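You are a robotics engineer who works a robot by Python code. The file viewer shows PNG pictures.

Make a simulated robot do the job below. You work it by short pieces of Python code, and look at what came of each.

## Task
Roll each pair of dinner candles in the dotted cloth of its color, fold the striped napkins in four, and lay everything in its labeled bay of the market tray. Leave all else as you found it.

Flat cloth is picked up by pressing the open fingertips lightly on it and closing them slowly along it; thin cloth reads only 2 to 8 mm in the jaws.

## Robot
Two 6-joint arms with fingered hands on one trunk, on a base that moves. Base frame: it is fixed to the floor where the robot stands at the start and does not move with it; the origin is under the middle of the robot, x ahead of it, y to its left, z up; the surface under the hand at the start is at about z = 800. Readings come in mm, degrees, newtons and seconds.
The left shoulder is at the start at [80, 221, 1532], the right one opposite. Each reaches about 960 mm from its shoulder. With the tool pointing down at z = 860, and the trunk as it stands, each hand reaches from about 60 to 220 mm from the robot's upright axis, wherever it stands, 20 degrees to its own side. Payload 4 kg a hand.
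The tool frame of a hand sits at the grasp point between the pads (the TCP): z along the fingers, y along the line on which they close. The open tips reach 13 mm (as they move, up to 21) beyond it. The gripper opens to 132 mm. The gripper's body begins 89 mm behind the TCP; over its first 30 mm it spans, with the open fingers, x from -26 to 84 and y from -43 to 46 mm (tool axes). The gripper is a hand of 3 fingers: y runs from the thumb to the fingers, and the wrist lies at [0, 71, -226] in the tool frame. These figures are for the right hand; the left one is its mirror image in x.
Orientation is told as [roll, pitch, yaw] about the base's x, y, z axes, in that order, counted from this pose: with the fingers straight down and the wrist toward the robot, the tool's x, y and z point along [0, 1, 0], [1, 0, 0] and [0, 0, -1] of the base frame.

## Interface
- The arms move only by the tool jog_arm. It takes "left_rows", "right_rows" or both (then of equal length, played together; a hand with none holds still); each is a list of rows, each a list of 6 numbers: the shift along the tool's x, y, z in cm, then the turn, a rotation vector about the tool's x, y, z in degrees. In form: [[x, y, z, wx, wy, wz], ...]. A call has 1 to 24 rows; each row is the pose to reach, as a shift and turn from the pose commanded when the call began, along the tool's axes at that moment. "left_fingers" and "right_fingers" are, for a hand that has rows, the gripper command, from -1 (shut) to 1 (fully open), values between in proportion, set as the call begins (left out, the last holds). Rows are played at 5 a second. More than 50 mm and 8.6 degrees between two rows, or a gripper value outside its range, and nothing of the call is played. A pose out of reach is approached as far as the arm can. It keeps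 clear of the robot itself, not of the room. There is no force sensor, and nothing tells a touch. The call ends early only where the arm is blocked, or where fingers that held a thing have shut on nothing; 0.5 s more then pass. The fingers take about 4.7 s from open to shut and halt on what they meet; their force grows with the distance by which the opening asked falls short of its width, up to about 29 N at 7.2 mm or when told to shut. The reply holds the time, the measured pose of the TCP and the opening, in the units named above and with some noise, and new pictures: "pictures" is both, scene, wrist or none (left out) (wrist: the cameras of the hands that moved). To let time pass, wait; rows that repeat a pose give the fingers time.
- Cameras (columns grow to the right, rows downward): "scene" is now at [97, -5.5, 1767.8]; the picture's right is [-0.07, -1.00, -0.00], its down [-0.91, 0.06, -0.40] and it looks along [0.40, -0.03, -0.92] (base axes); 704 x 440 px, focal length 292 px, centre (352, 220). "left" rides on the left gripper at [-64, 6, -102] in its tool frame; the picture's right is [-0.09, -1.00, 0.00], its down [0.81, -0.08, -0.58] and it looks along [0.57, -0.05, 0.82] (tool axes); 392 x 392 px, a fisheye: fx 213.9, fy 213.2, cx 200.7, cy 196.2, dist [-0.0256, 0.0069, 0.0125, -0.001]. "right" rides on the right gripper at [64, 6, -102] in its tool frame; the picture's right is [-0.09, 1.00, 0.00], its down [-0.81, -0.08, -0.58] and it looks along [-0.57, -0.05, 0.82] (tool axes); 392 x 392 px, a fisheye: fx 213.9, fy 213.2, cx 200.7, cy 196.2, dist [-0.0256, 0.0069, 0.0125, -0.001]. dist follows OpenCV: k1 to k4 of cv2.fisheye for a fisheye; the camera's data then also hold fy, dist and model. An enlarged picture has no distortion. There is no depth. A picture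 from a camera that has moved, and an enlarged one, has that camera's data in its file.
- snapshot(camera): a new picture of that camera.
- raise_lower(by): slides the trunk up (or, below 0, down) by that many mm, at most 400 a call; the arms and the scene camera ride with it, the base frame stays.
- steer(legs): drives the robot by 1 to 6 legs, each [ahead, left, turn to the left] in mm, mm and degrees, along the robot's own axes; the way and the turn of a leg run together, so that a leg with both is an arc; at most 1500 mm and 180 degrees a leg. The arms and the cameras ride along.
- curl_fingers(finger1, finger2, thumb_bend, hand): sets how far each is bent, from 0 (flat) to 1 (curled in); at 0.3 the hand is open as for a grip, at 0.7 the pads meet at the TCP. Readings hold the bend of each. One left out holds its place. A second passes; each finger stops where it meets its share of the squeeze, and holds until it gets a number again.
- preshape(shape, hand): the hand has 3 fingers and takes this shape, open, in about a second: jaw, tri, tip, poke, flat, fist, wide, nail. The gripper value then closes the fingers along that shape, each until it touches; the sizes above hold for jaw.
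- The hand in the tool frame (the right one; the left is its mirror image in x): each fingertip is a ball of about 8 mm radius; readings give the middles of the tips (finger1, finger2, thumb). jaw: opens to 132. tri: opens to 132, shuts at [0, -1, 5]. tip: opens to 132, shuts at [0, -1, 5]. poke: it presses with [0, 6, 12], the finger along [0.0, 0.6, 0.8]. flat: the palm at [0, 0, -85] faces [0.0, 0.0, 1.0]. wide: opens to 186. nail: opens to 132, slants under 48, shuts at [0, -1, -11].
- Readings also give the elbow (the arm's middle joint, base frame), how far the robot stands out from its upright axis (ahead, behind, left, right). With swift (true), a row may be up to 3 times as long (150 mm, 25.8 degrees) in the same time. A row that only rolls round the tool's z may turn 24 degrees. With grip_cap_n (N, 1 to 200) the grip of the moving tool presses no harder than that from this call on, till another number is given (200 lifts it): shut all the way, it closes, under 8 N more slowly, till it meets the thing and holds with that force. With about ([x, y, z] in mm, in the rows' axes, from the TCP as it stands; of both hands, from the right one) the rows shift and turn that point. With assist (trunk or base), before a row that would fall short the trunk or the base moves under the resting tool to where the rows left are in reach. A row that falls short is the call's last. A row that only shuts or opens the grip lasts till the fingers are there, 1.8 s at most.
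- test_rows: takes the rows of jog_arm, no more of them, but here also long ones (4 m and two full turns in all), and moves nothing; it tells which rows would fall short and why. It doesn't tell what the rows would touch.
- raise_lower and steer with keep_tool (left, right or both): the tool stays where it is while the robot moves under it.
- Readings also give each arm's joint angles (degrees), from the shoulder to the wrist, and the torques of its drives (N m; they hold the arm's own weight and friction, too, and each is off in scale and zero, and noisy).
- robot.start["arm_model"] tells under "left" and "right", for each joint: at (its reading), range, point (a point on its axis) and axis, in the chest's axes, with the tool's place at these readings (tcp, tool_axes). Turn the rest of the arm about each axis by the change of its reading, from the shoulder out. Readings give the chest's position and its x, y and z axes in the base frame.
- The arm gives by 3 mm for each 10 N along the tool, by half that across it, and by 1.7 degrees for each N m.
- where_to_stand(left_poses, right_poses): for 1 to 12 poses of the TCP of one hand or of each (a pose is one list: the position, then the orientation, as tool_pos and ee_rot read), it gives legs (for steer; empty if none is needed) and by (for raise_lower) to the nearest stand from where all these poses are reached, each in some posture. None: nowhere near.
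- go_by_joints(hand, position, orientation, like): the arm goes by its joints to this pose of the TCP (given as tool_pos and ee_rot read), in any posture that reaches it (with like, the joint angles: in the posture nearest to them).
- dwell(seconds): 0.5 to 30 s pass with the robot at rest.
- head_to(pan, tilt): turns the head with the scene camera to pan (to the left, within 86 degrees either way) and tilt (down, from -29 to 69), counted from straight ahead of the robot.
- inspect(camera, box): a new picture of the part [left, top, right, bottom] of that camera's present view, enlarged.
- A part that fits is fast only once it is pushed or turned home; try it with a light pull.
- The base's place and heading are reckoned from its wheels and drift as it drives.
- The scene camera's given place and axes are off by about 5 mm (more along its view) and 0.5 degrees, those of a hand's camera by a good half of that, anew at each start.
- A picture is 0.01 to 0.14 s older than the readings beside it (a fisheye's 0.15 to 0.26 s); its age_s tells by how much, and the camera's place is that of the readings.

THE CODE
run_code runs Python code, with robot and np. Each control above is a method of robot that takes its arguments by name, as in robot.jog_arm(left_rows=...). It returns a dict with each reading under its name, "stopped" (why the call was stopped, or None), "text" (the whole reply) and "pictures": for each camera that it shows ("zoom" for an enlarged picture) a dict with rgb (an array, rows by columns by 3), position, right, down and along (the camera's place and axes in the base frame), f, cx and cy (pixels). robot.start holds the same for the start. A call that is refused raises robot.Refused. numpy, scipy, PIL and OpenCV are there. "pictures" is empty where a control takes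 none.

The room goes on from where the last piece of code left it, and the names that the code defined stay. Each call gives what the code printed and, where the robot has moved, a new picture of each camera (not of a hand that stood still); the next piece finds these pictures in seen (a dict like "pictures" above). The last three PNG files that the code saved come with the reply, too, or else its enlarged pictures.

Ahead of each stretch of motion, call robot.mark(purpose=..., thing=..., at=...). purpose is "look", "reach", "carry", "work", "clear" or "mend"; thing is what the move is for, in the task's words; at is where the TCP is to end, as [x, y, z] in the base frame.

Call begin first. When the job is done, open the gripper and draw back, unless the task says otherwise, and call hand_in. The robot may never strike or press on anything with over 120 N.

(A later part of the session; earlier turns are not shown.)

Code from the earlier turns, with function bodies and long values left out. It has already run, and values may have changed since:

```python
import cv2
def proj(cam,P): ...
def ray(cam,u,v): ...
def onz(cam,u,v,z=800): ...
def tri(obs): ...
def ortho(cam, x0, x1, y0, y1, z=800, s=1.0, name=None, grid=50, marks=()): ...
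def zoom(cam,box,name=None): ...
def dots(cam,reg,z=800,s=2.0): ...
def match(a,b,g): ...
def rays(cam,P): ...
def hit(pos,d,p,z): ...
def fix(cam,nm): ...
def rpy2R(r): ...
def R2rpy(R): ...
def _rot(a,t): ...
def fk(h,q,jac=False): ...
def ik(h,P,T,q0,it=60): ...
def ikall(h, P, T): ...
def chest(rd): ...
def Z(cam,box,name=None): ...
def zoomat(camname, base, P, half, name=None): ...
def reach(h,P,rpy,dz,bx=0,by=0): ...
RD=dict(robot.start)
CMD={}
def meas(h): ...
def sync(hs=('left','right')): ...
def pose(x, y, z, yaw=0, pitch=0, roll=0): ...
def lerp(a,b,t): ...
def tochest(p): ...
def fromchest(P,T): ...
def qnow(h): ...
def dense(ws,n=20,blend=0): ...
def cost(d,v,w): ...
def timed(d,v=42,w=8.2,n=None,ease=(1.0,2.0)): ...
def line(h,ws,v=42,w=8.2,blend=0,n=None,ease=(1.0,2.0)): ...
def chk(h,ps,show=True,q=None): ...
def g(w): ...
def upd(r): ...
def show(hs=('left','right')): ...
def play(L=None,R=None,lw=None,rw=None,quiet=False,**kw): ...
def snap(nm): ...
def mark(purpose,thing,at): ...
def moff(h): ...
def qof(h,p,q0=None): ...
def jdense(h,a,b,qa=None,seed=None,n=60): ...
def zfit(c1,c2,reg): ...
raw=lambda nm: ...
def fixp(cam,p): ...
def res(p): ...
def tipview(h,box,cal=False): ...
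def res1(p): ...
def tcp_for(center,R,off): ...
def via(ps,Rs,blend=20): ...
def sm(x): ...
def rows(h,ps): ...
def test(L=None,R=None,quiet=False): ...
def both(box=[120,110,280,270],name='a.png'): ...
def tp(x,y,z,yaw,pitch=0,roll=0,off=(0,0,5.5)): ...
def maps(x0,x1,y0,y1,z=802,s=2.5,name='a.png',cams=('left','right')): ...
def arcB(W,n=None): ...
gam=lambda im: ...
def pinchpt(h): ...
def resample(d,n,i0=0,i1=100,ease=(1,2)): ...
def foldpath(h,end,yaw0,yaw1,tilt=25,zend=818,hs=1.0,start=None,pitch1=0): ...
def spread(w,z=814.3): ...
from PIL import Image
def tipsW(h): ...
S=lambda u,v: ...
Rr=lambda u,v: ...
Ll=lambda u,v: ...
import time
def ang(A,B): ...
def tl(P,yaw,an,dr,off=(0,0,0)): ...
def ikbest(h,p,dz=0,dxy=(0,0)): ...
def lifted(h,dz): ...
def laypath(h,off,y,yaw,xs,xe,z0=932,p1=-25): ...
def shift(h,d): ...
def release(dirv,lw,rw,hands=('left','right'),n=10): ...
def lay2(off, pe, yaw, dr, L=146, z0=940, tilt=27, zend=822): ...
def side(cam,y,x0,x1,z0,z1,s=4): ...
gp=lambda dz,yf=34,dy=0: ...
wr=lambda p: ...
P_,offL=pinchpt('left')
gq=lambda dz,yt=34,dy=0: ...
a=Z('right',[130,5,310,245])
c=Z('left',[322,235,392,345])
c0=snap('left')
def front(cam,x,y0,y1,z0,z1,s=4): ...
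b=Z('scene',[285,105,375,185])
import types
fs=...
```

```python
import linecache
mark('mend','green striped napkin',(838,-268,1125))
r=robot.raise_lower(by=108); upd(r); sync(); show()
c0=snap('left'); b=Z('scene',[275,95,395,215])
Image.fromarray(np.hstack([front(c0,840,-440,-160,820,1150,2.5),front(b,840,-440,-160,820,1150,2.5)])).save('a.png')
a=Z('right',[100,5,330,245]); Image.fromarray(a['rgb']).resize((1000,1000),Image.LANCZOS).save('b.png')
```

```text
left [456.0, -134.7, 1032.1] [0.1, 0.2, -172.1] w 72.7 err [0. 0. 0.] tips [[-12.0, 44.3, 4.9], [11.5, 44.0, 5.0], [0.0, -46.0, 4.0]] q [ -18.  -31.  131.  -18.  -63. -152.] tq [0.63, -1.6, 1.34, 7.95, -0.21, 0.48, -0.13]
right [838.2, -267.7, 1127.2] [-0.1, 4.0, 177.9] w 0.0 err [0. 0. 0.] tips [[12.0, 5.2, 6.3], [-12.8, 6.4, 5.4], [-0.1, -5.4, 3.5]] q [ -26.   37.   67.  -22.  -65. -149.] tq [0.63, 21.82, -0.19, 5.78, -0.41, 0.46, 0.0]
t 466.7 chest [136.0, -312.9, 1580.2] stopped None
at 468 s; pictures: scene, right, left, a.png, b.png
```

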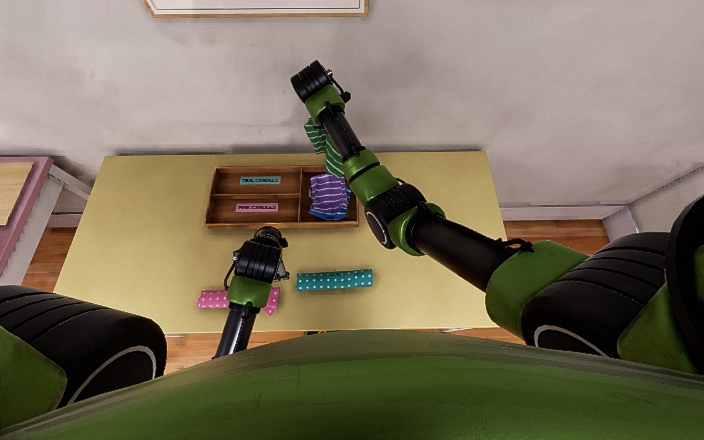

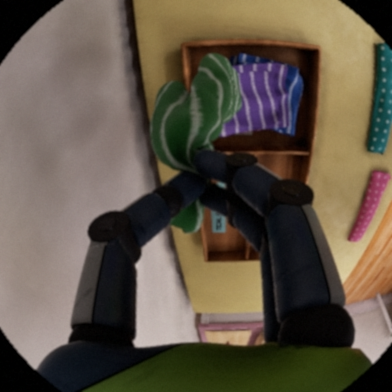

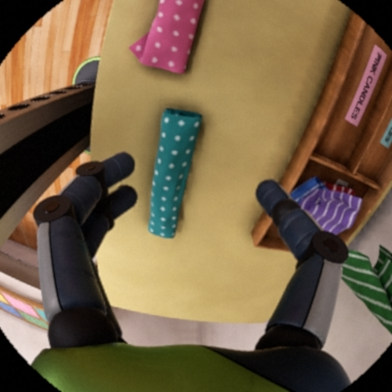

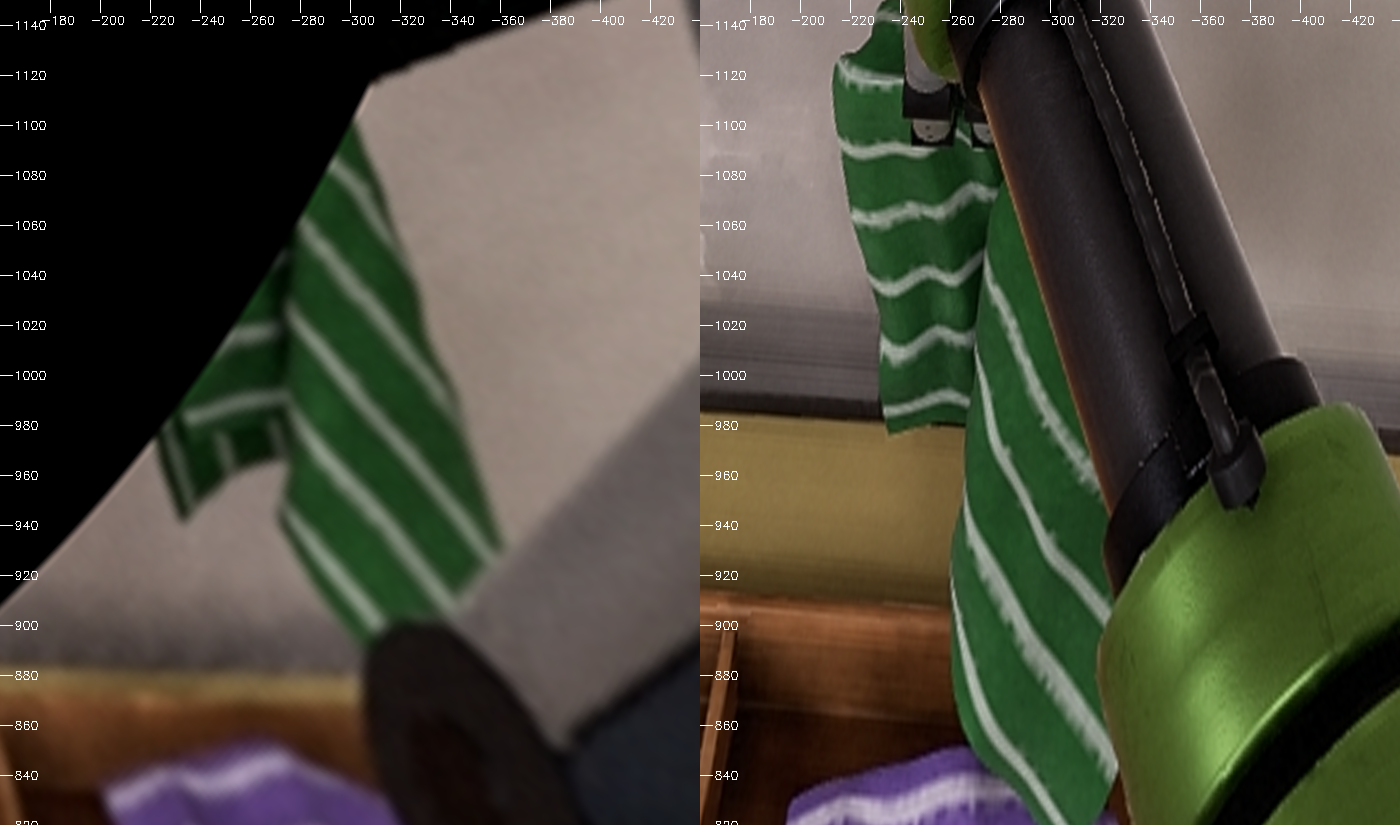

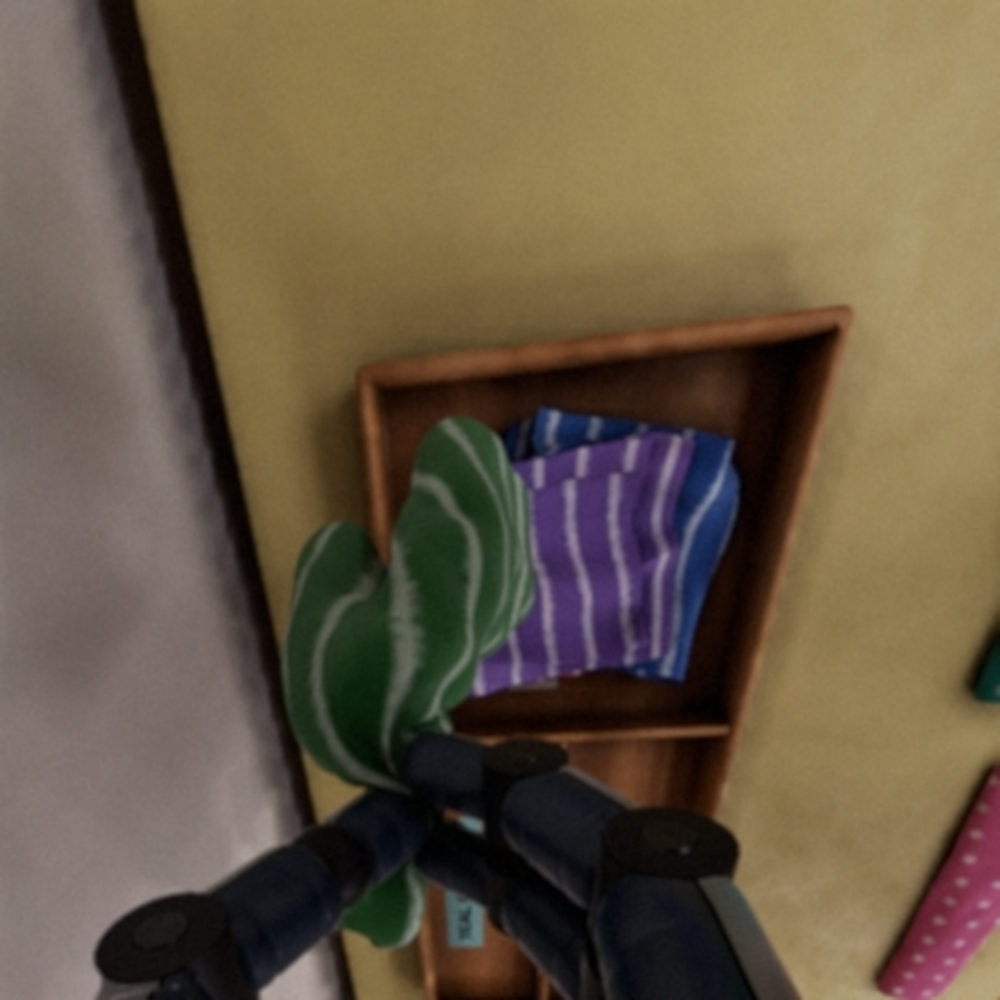

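```python
P_,offR=pinchpt('right'); print(P_,offR)
bx,by=RD['robot x, y, heading'][:2]; d=(5-bx,-600-by)
for nm,h,p in (('hang -30','right',tp(470,-520,1100,0,-30,0,offR)),('hang -22','right',tp(470,-520,1100,0,-22,0,offR)),('mid','right',tp(470,-620,960,0,-15,0,offR)),('end','right',tp(470,-740,860,0,-10,0,offR)),('end0','right',tp(470,-740,860,0,0,0,offR)),
   ('lift','right',tp(590,-740,940,0,-8,0,offR)),('lay','right',tp(446,-740,822,0,-27,0,offR)),('Lready','left',pose(470,-340,1000,-160)),('Lpinch','left',pose(470,-580,813,-180)),('Llay','left',tp(446,-570,822,-180,-27,0,offL))):
    print(nm,ikbest(h,p,0,d))
```

```text
[ 838.35 -267.7  1122.2 ] [0.  0.2 5. ]
hang -30 []
hang -22 []
mid []
end [[-10, 8, 69, 6, -107, 11]]
end0 [[-9, 16, 56, 7, -112, 10]]
lift [[-7, 28, 53, 5, -113, 9]]
lay [[-13, -4, 76, 3, -85, 13]]
Lready [[1, -9, 110, -13, -62, -160]]
Lpinch [[-34, 6, 61, -35, -37, -124]]
Llay [[-46, -6, 65, -89, -41, -69]]
at 468 s; pictures: none, as the robot has not moved
```

```python
for (x,y,z) in ((470,-520,1100),(470,-530,1055),(470,-570,1010),(470,-620,960),(470,-690,900),(470,-740,860)):
    out=[]
    for yaw in (0,20,60,90,130):
        for pt in range(0,-61,-5):
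            q=ikbest('right',tp(x,y,z,yaw,pt,0,offR),0,d)
            if q and q[0][4]>=-112: out.append((yaw,pt)); break
    print((x,y,z),out)
```

```text
(470, -520, 1100) [(0, -45), (20, -55), (90, -50), (130, 0)]
(470, -530, 1055) [(0, -35), (20, -45), (60, -55), (90, -40), (130, 0)]
(470, -570, 1010) [(0, -30), (20, -35), (60, -40), (90, -25), (130, 0)]
(470, -620, 960) [(0, -25), (20, -30), (60, -25), (90, -5), (130, 0)]
(470, -690, 900) [(0, -15), (20, -15), (60, -5), (90, 0), (130, 0)]
(470, -740, 860) [(0, 0), (20, 0), (60, 0), (90, 0), (130, 0)]
at 468 s; pictures: none, as the robot has not moved
```

```python
W=[tp(760,-410,1120,155,-8,0,offR),tp(660,-510,1095,95,-24,0,offR),tp(590,-520,1070,40,-33,0,offR),tp(560,-515,1058,0,-30,0,offR)]
R=line('right',W,v=32,w=8,blend=25); e,Q=chk('right',R); print(Q[:,4].round())
W2=[R[-1],tp(550,-560,1005,0,-25,0,offR),tp(545,-640,935,0,-18,0,offR),tp(540,-740,862,0,-12,0,offR)]
R2=timed(dense(W2,blend=25),22,8); e,Q2=chk('right',R2,q=Q[-1]); print(Q2[:,4].round())
test(R=R+R2)
print(ikbest('right',R2[-1],0,(20-bx,-590-by)))
```

```text
right 27 rows; ik err 44.2 qmin [ -25.  -12.   71.  -45. -115. -148.] qmax [ -3.  35. 124.   1. -67.   4.] zmin 1062
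[ -67.  -70.  -72.  -74.  -76.  -77.  -79.  -81.  -83.  -86.  -88.  -91.  -94.  -97. -101. -104. -107. -109. -111. -113. -115. -115. -115. -115.
 -115. -115. -115.]
right 16 rows; ik err 40.5 qmin [  -1.  -12.   73.  -14. -115.  -31.] qmax [  32.    6.  123.    1. -102.    2.] zmin 867
[-115. -115. -115. -115. -115. -115. -115. -114. -113. -112. -110. -108. -107. -105. -103. -102.]
right hand would fall short: row 13, 14, 15, 16, 17, 18 (row 13: joint 5 at its end (1 is at the shoulder); short by 10.0 mm and 12.0 degrees; another posture of the arm reaches the last pose; with assist the robot looks for a place from which the rows are in reach)
right fingertips at the last pose, as now bent (base frame): [[545.0, -729.0, 863.0], [546.0, -753.0, 863.0], [535.0, -741.0, 863.0]]
[[-8, 16, 59, 4, -102, 8]]
at 469 s; pictures: scene
```

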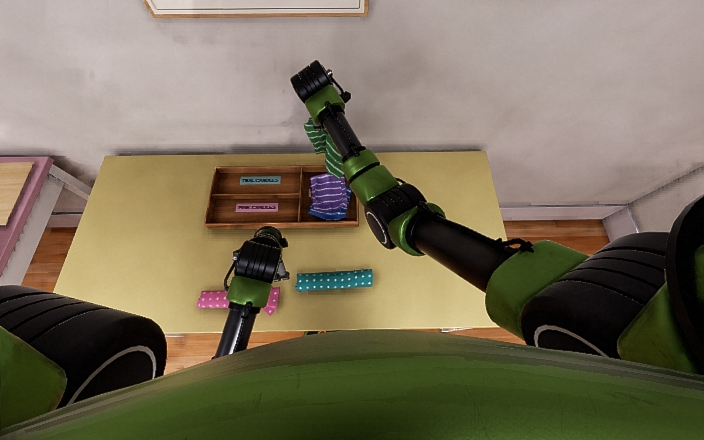

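```python
W=[tp(770,-410,1120,155,-8,0,offR),tp(710,-510,1090,95,-22,0,offR),tp(665,-520,1065,40,-36,0,offR),tp(645,-515,1056,0,-37,0,offR)]
R=line('right',W,v=32,w=8.2,blend=25); e,Q=chk('right',R); print(Q[:,4].round())
W2=[R[-1],tp(643,-560,1005,0,-30,0,offR),tp(641,-640,935,0,-22,0,offR),tp(640,-740,862,0,-18,0,offR)]
R2=timed(dense(W2,blend=25),22,8); e,Q2=chk('right',R2,q=Q[-1]); print(Q2[:,4].round())
test(R=R+R2)
for dz in (0,-60,-100): print(dz,ikbest('right',R2[-1],dz,(20-bx,-590-by)),ikbest('left',pose(640,-580,813,-180),dz,(20-bx,-590-by)),ikbest('right',tp(640,-740,940,0,-18,0,offR),dz,(20-bx,-590-by)),ikbest('right',tp(496,-740,822,0,-27,0,offR),dz,(20-bx,-590-by)))
```

```text
right 26 rows; ik err 0.1 qmin [ -25.   -4.   70.  -45. -113. -148.] qmax [ -2.  35. 114.   0. -67.   3.] zmin 1060
[ -67.  -69.  -72.  -74.  -75.  -77.  -79.  -81.  -83.  -86.  -89.  -92.  -95.  -98. -100. -103. -105. -107. -108. -109. -111. -112. -113. -113.
 -113. -113.]
right 16 rows; ik err 0.2 qmin [  -1.   -4.   57.  -10. -113.  -25.] qmax [ 27.  17. 113.   0. -94.   2.] zmin 867
[-113. -113. -113. -113. -112. -111. -110. -109. -108. -106. -104. -102. -100.  -97.  -95.  -94.]
every row is in reach
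right fingertips at the last pose, as now bent (base frame): [[645.0, -729.0, 863.0], [646.0, -753.0, 864.0], [635.0, -741.0, 862.0]]
0 [[-6, 36, 26, 3, -84, 6]] [] [[-6, 26, 57, 3, -105, 7]] [[-10, 1, 71, 3, -84, 10]]
-60 [[-6, 27, 52, 3, -101, 7]] [[-25, 30, 37, -30, -32, -135]] [] [[-10, -3, 85, 3, -95, 11]]
-100 [[-6, 25, 62, 3, -109, 8]] [[-25, 25, 52, -24, -42, -143]] [] [[-10, -4, 93, 3, -102, 11]]
at 469 s; pictures: scene
```

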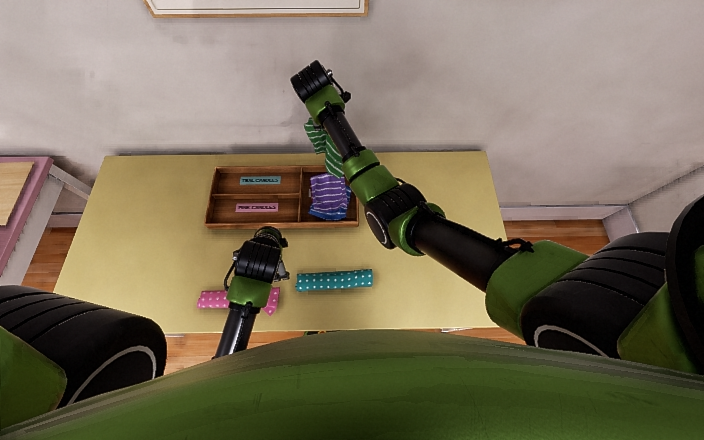

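```python
mark('mend','green striped napkin',(645,-515,1060))
play(R=R)
time.sleep(0.6)
c0=snap('left'); b=Z('scene',[370,120,490,270]); Image.fromarray(b['rgb']).resize((1408,880),Image.LANCZOS).save('b.png')
uv=proj(c0,[645,-515,940]); print(uv)
c=Z('left',[int(uv[0])-60,int(uv[1])-70,int(uv[0])+60,int(uv[1])+70]); Image.fromarray(c['rgb']).resize((900,900),Image.LANCZOS).save('c.png')
```

```text
right [641.8, -515.4, 1060.7] [-0.3, -36.9, 0.4] w 0.0 err [-0.  -0.4  0.8] tips [[12.2, 6.1, 5.7], [-12.0, 4.1, 6.3], [-0.1, -5.4, 3.5]] q [  -2.   -4.  114.   -0. -113.    3.] tq [0.27, 9.14, -0.18, 5.5, -0.1, -0.12, 0.17]
t 475.7 chest [134.4, -314.0, 1580.2] stopped None
[240.99 315.82]
at 476 s; pictures: scene, right, b.png, c.png
```

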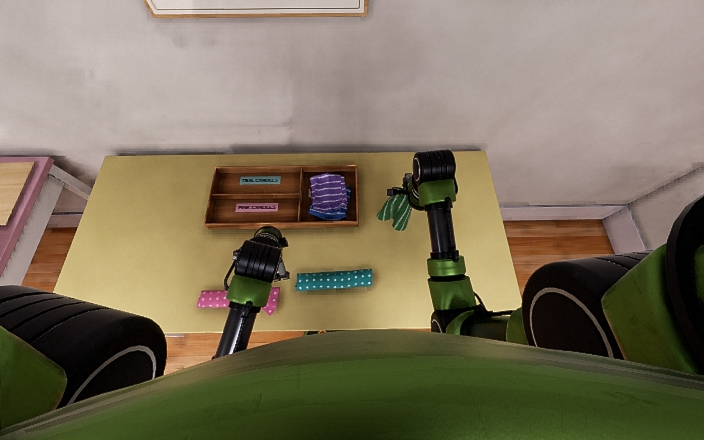

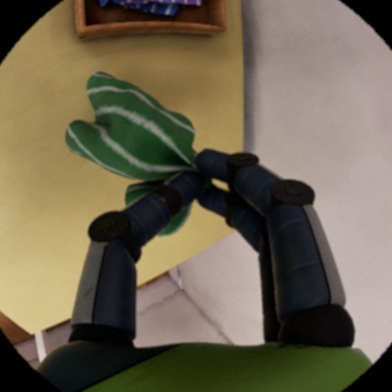

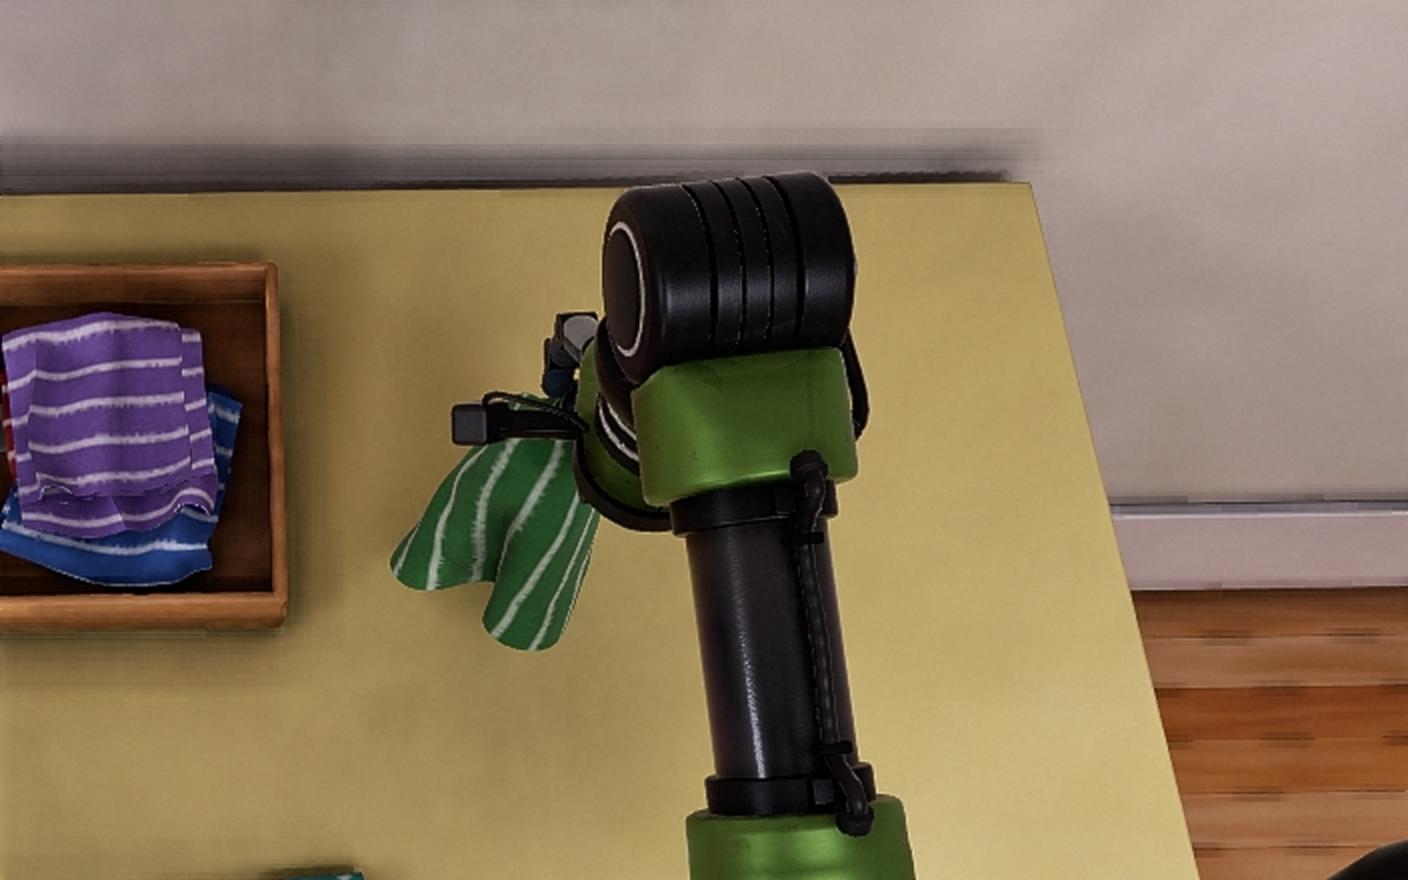

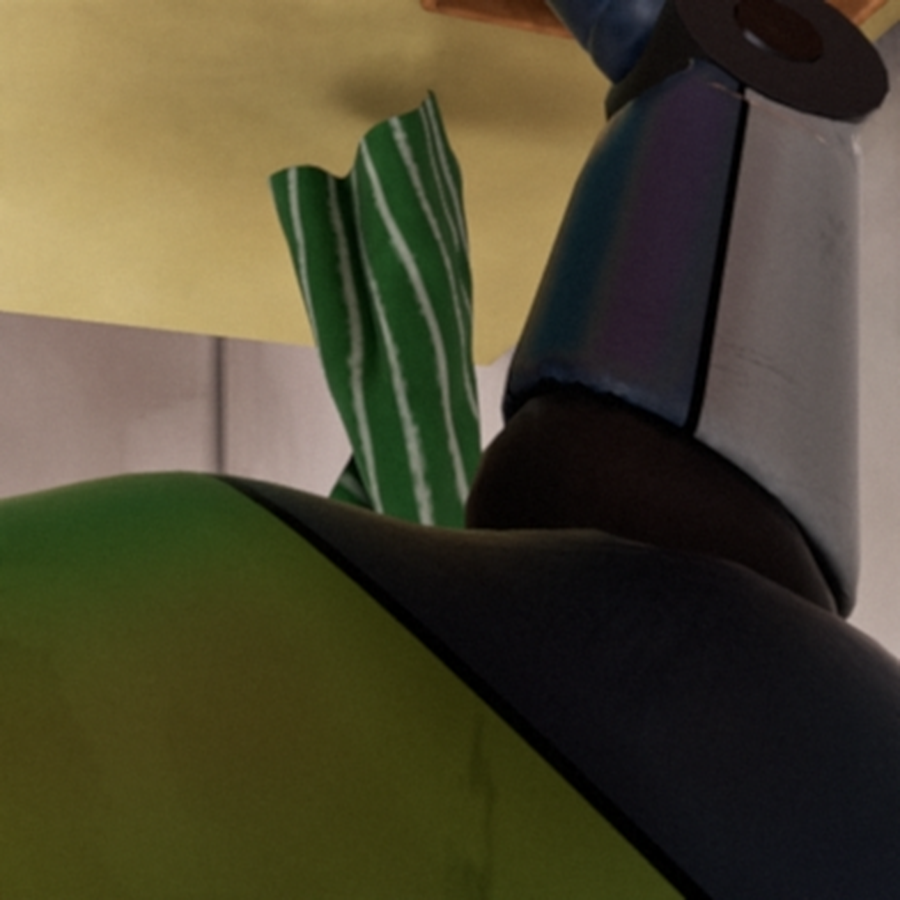

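```python
W2=[tp(643,-565,1008,0,-30,0,offR),tp(638,-650,945,0,-22,0,offR),tp(630,-762,866,0,-18,0,offR)]
R2=line('right',W2,v=22,blend=25); e,Q2=chk('right',R2)
mark('mend','green striped napkin',R2[-1][0])
if e<2:
    play(R=R2)
    c0=snap('left'); cr=snap('right'); b=Z('scene',[380,160,500,260])
    Image.fromarray(np.hstack([ortho(c,480,780,-860,-480,808,2.0,None,20,marks=[pinchpt('right')[0]]) for c in (b,cr)])).save('a.png')
```

```text
right 16 rows; ik err 0.2 qmin [  -1.   -4.   57.  -11. -113.  -28.] qmax [ 30.  17. 112.   0. -94.   2.] zmin 871
right [628.0, -762.9, 871.6] [0.1, -18.1, 0.1] w 0.0 err [-0.3 -0.9  0.9] tips [[12.2, 6.1, 5.7], [-12.0, 5.4, 6.1], [-0.1, -5.4, 3.5]] q [ 30.  17.  58. -10. -94. -28.] tq [0.74, 15.3, -0.44, 4.45, -0.31, -0.38, 0.16]
t 480.0 chest [135.0, -314.9, 1580.2] stopped None
at 480 s; pictures: scene, right, a.png
```

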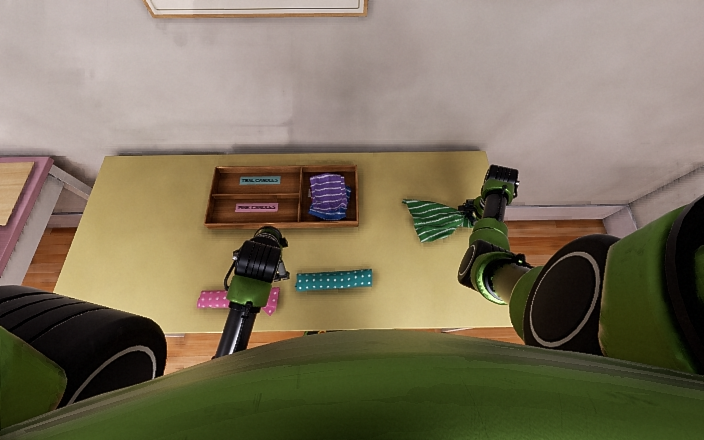

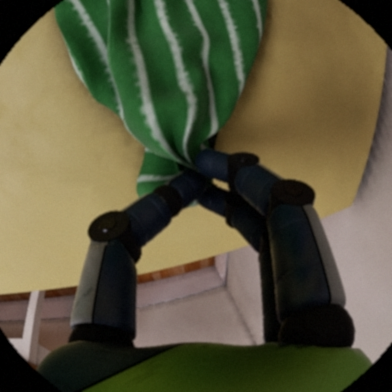

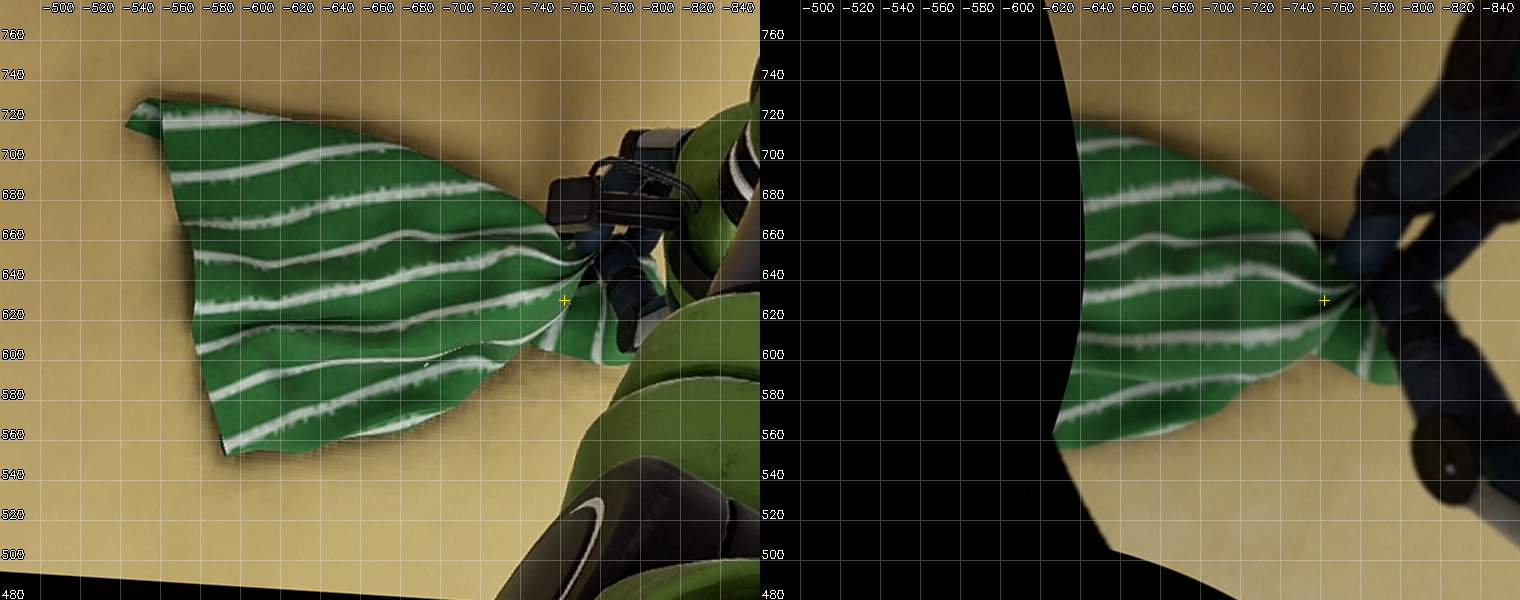

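```python
def minpitch(x,y,z,dz,d,yaw=0):
    ok=[]
    for pt in range(15,-51,-5):
        q=ikbest('right',tp(x,y,z,yaw,pt,0,offR),dz,d)
        if q and q[0][4]>=-113 and q[0][2]>22: ok.append(pt)
    return (max(ok),min(ok)) if ok else None
for B,dz in (((70,-550),-45),((70,-560),-30)):
    d=(B[0]-bx,B[1]-by); print(B,dz)
    print(' L pinch',ikbest('left',pose(625,-612,813,-180),dz,d),'L lay',ikbest('left',tp(440,-600,938,-180,0,0,offL),dz,d),ikbest('left',tp(590,-600,822,-180,12,0,offL),dz,d))
    for P in ((630,-762,866),(600,-762,945),(470,-762,945),(440,-762,938),(490,-762,900),(565,-762,832),(590,-762,822),(620,-762,872)): print('  R',P,minpitch(*P,dz,d))
    print(' R centre',ikbest('right',pose(530,-700,813,90),dz,d))
```

```text
(70, -550) -45
 L pinch [[-36, 26, 40, -37, -37, -121]] L lay [[-52, -5, 104, -32, -74, -126]] [[-34, 23, 49, -20, -50, -137]]
  R (630, -762, 866) (0, -50)
  R (600, -762, 945) (-30, -50)
  R (470, -762, 945) (-30, -50)
  R (440, -762, 938) (-25, -50)
  R (490, -762, 900) (-25, -50)
  R (565, -762, 832) (10, -50)
  R (590, -762, 822) (5, -50)
  R (620, -762, 872) (-10, -50)
 R centre [[-20, 7, 68, -37, -91, -65]]
(70, -560) -30
 L pinch [[-35, 27, 35, -40, -34, -118]] L lay [[-51, -6, 102, -32, -71, -126]] [[-33, 24, 46, -20, -47, -137]]
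  R (630, -762, 866) (0, -50)
  R (600, -762, 945) (-25, -50)
  R (470, -762, 945) (-25, -50)
  R (440, -762, 938) (-25, -50)
  R (490, -762, 900) (-20, -50)
  R (565, -762, 832) (5, -50)
  R (590, -762, 822) (0, -50)
  R (620, -762, 872) (5, -50)
 R centre [[-21, 8, 63, -37, -89, -62]]
at 480 s; pictures: none, as the robot has not moved
```

```python
mark('mend','green striped napkin',(625,-590,875))
r=robot.steer(legs=[[70-bx,-560-by,-0.9]],keep_tool='right'); upd(r); sync(); show(); print(RD['robot x, y, heading'])
r=robot.raise_lower(by=-35,keep_tool='right'); upd(r); sync()
L=line('left',[pose(610,-560,885,-178)],v=40); e,_=chk('left',L)
if e<2 and test(L=L,quiet=True):
    play(L,lw=40)
    c0=snap('left'); b=Z('scene',[310,150,430,250])
    Image.fromarray(np.hstack([ortho(c,500,780,-800,-500,808,2.5,None,20,marks=[pinchpt('right')[0],pinchpt('left')[0]]) for c in (b,c0)])).save('a.png')
    c=Z('left',[70,70,330,330]); Image.fromarray(c['rgb']).resize((1000,1000),Image.LANCZOS).save('c.png')
```

```text
left [398.8, -387.5, 1032.7] [0.1, 0.2, -173.0] w 72.7 err [0. 0. 0.] tips [[-12.0, 44.3, 4.9], [11.5, 44.0, 5.0], [0.0, -46.0, 4.0]] q [ -18.  -31.  131.  -18.  -63. -152.] tq [1.13, -1.23, 1.36, 6.34, -0.36, 0.54, -0.04]
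right [628.8, -763.9, 871.0] [-0.1, -18.0, 0.2] w 0.0 err [0. 0. 0.] tips [[12.2, 6.1, 5.7], [-12.0, 5.4, 6.1], [-0.1, -5.4, 3.5]] q [ -2.  18.  56.   1. -96.   2.] tq [0.38, 15.38, -0.23, 4.62, 0.1, -0.48, 0.1]
t 486.0 chest [75.3, -561.1, 1580.2] stopped None
[70.0, -560.8, 0.1]
left 9 rows; ik err 0.2 qmin [ -30.  -28.   73.  -26.  -64. -151.] qmax [ -20.   11.  128.  -19.  -52. -138.] zmin 885
left [609.1, -559.8, 884.5] [-0.1, 0.1, -178.0] w 40.6 err [-0.9  0.2 -0.5] tips [[-12.6, 27.1, 5.4], [11.9, 27.9, 5.1], [-0.2, -28.8, 4.2]] q [ -30.   10.   74.  -26.  -52. -137.] tq [0.25, 12.76, 1.11, 6.7, -0.28, 0.34, -0.08]
t 490.2 chest [76.8, -561.3, 1545.4] stopped None
at 490 s; pictures: scene, left, a.png, c.png
```

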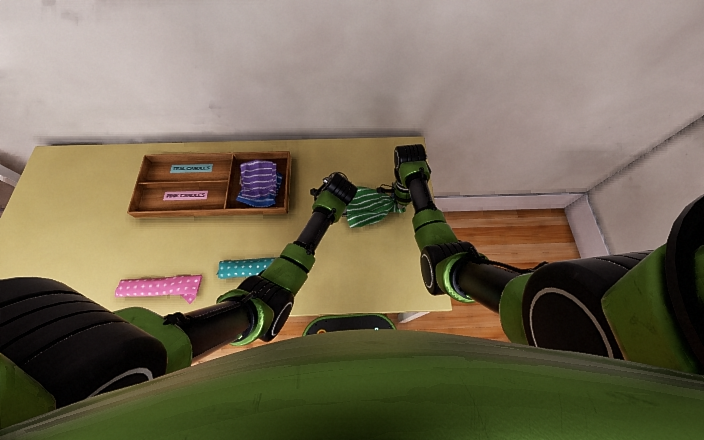

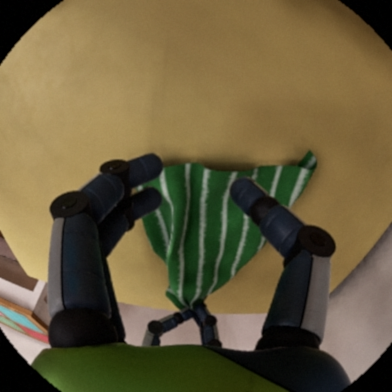

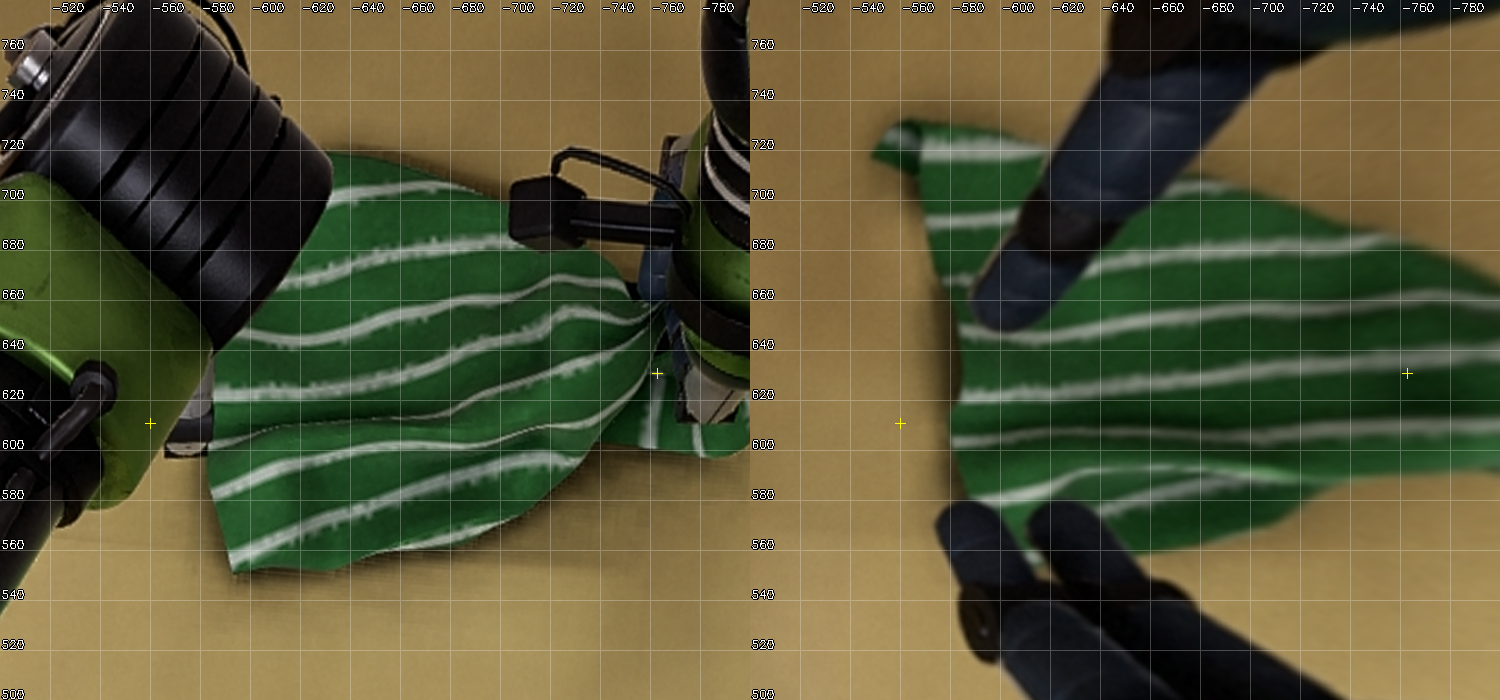

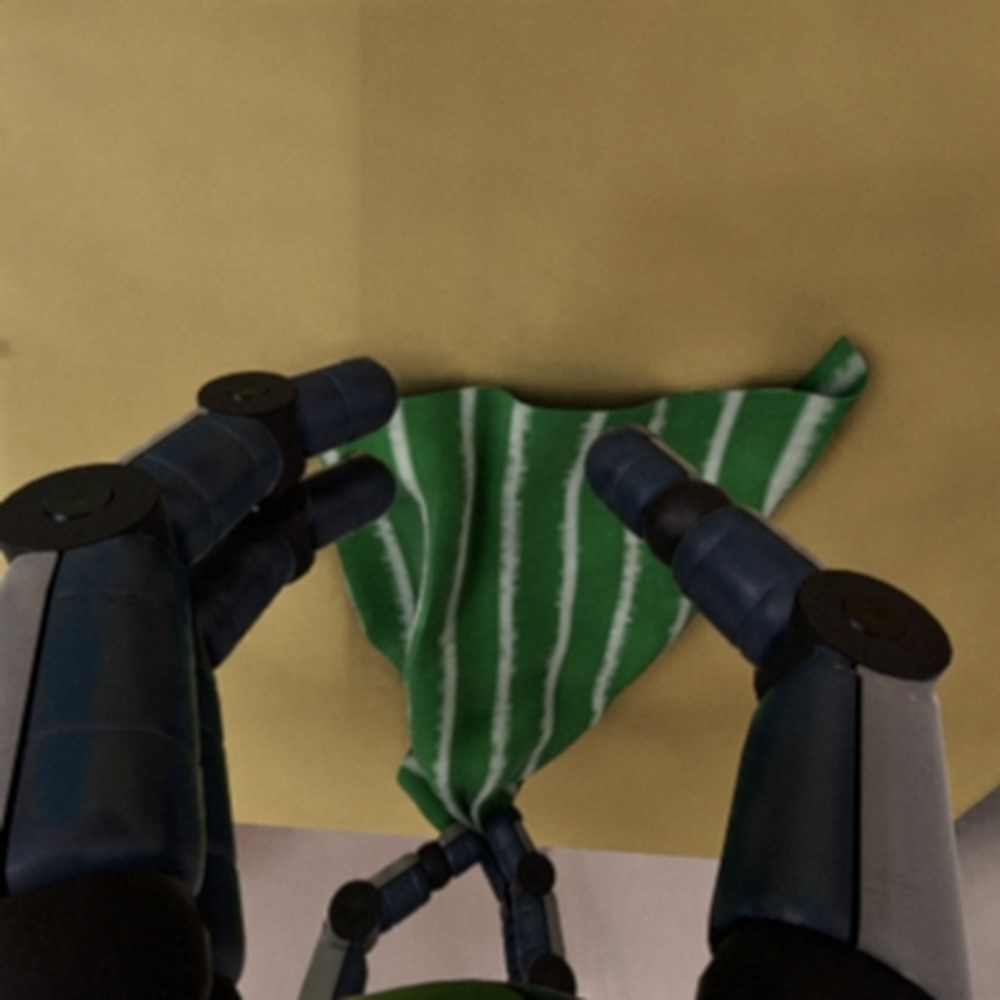

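```python
mark('mend','green striped napkin',(624,-618,813))
L=line('left',[pose(624,-618,840,-182),pose(624,-618,812.8,-182)],n=8,blend=14); e,_=chk('left',L)
if e<2 and test(L=L,quiet=True):
    play(L,lw=31)
    c1=Z('left',[90,80,310,300])
    play(L=[L[-1]]*2,lw=0,grip_cap_n=15)
    c2=Z('left',[90,80,310,300])
    Image.fromarray(np.hstack([c1['rgb'],c2['rgb']])).resize((1568,784),Image.LANCZOS).save('c.png')
```

```text
left 8 rows; ik err 0.1 qmin [ -35.   12.   40.  -37.  -51. -137.] qmax [ -31.   25.   72.  -26.  -35. -122.] zmin 813
left [623.8, -618.3, 814.9] [0.1, 0.1, 178.1] w 31.5 err [-0.2 -0.3  2.1] tips [[-12.3, 22.5, 5.5], [12.4, 23.3, 4.8], [-0.2, -24.3, 4.0]] q [ -35.   24.   41.  -37.  -36. -122.] tq [-0.78, 13.39, 0.97, 4.05, 0.19, 0.53, 0.11]
t 492.3 chest [75.7, -561.1, 1545.5] stopped None
left [624.8, -619.3, 814.9] [0.2, 0.2, 178.1] w 0.0 err [ 0.8 -1.3  2.1] tips [[-12.2, 5.3, 5.6], [11.9, 5.0, 5.4], [0.5, -8.0, 3.6]] q [ -35.   24.   41.  -37.  -35. -122.] tq [0.82, 11.8, 1.09, 3.21, -0.11, 0.04, 0.02]
t 494.8 chest [76.5, -561.6, 1545.4] stopped None
at 495 s; pictures: scene, left, c.png
```

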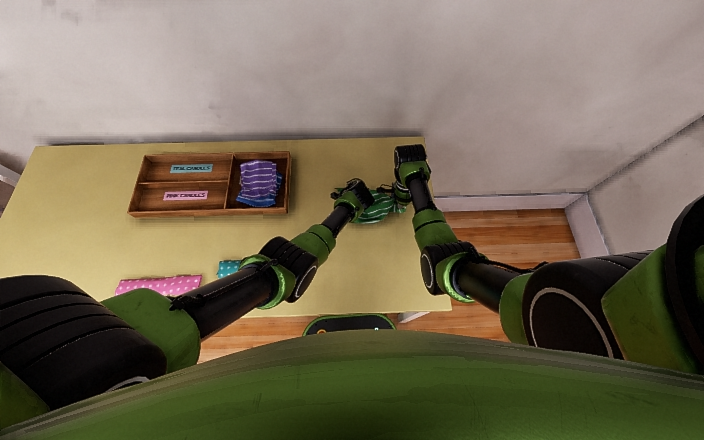

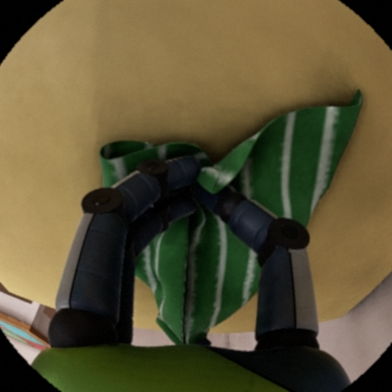

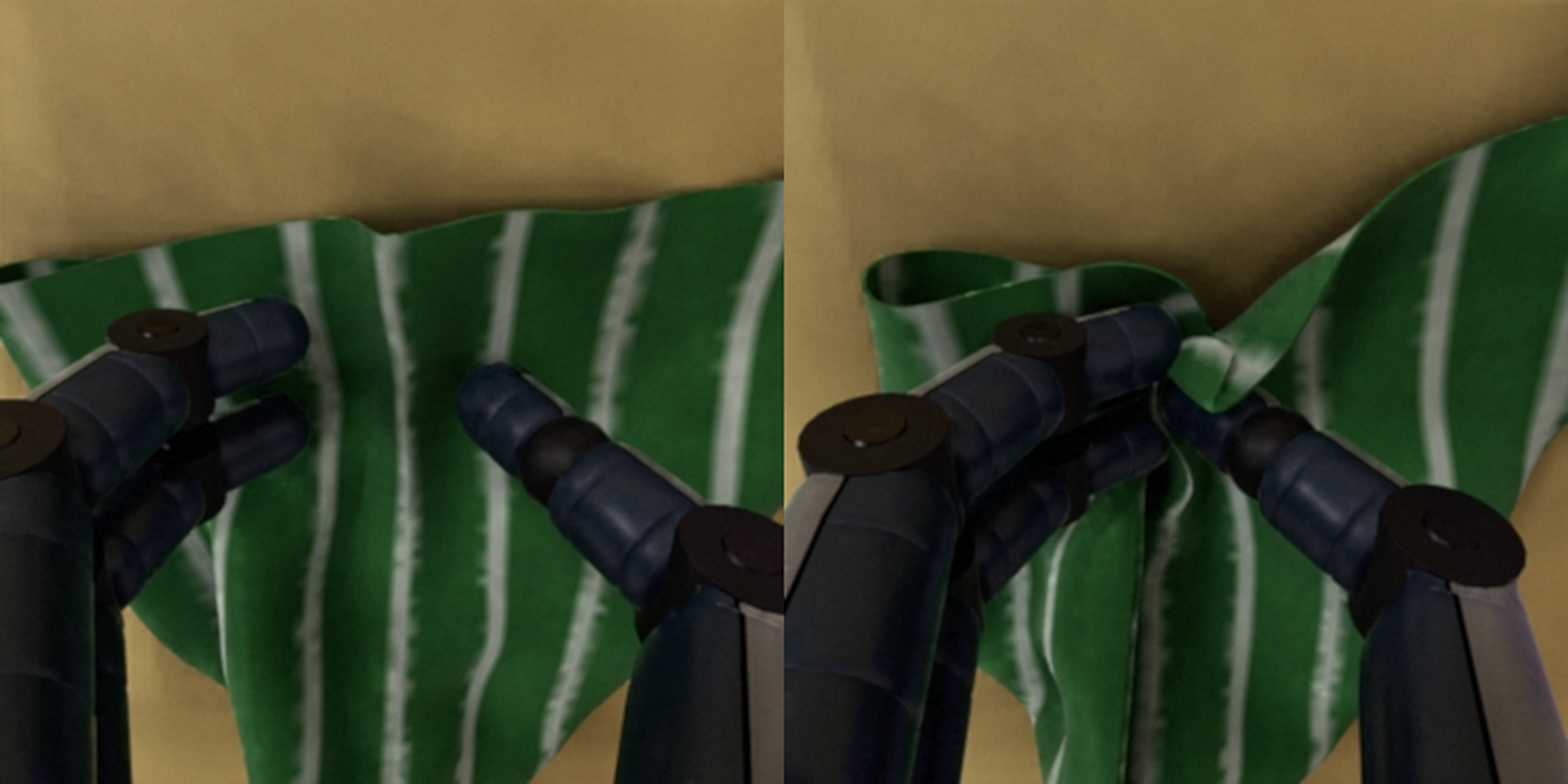

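```python
PL,offL=pinchpt('left'); PR,offR=pinchpt('right'); print(PL,PR,offL,offR)
Lw=[tp(618,-614,870,-182,0,0,offL),tp(570,-611,945,-181,0,0,offL),tp(440,-611,962,-180,0,0,offL)]
Rw=[tp(622,-763,885,0,-22,0,offR),tp(572,-763,945,0,-30,0,offR),tp(440,-763,962,0,-33,0,offR)]
from itertools import chain
def seg(h,ws,ns):
    out=[];p=CMD[h]
    for w_,n_ in zip(ws,ns):
        out+=[lerp(p,w_,(k+1)/n_) for k in range(n_)]; p=w_
    return out
L=seg('left',Lw,(4,4,6)); R=seg('right',Rw,(4,4,6))
print([round(np.linalg.norm((a[0]+a[1]@offL)-(b[0]+b[1]@offR))) for a,b in zip(L,R)])
e=[chk('left',L)[0],chk('right',R)[0]]
mark('mend','green striped napkin',(440,-687,965))
if max(e)<2 and test(L,R,quiet=True):
    play(L,R); time.sleep(0.6)
    a=snap('left'); b=snap('right')
    Image.fromarray(np.hstack([a['rgb'],b['rgb']])).resize((1568,784),Image.LANCZOS).save('a.png')
    c=Z('scene',[330,200,450,300]); Image.fromarray(c['rgb']).resize((1408,880),Image.LANCZOS).save('b.png')
```

```text
[ 625.42 -618.05  807.8 ] [ 630.61 -762.9   866.6 ] [ 0.   -1.42  5.  ] [0.   0.17 5.  ]
[154, 152, 150, 150, 150, 151, 151, 152, 152, 152, 152, 152, 152, 152]
left 14 rows; ik err 0.0 qmin [ -52.   -6.   48.  -33.  -76. -138.] qmax [ -35.   22.  106.  -25.  -39. -127.] zmin 828
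right 14 rows; ik err 0.2 qmin [  -5.  -25.   69.    1. -109.    2.] qmax [  -2.   15.  122.    1. -104.    5.] zmin 876
left [438.0, -610.5, 966.6] [0.1, -0.2, 179.7] w 0.0 err [-0.6  0.5 -0.4] tips [[-11.1, 6.2, 5.3], [11.9, 5.0, 5.4], [0.5, -7.6, 3.8]] q [ -52.   -6.  106.  -31.  -75. -127.] tq [0.98, 7.65, 1.59, 5.42, -0.38, 0.37, -0.13]
right [437.4, -764.1, 966.2] [-0.2, -33.0, 0.3] w 0.0 err [ 0.3 -1.1  0.1] tips [[12.2, 6.1, 5.7], [-11.6, 4.3, 5.8], [-0.1, -5.4, 3.5]] q [  -5.  -25.  122.    0. -104.    5.] tq [1.18, 1.24, -0.27, 5.4, -0.06, -0.24, 0.07]
t 498.3 chest [75.1, -561.4, 1545.4] stopped None
at 500 s; pictures: scene, right, left, a.png, b.png
```

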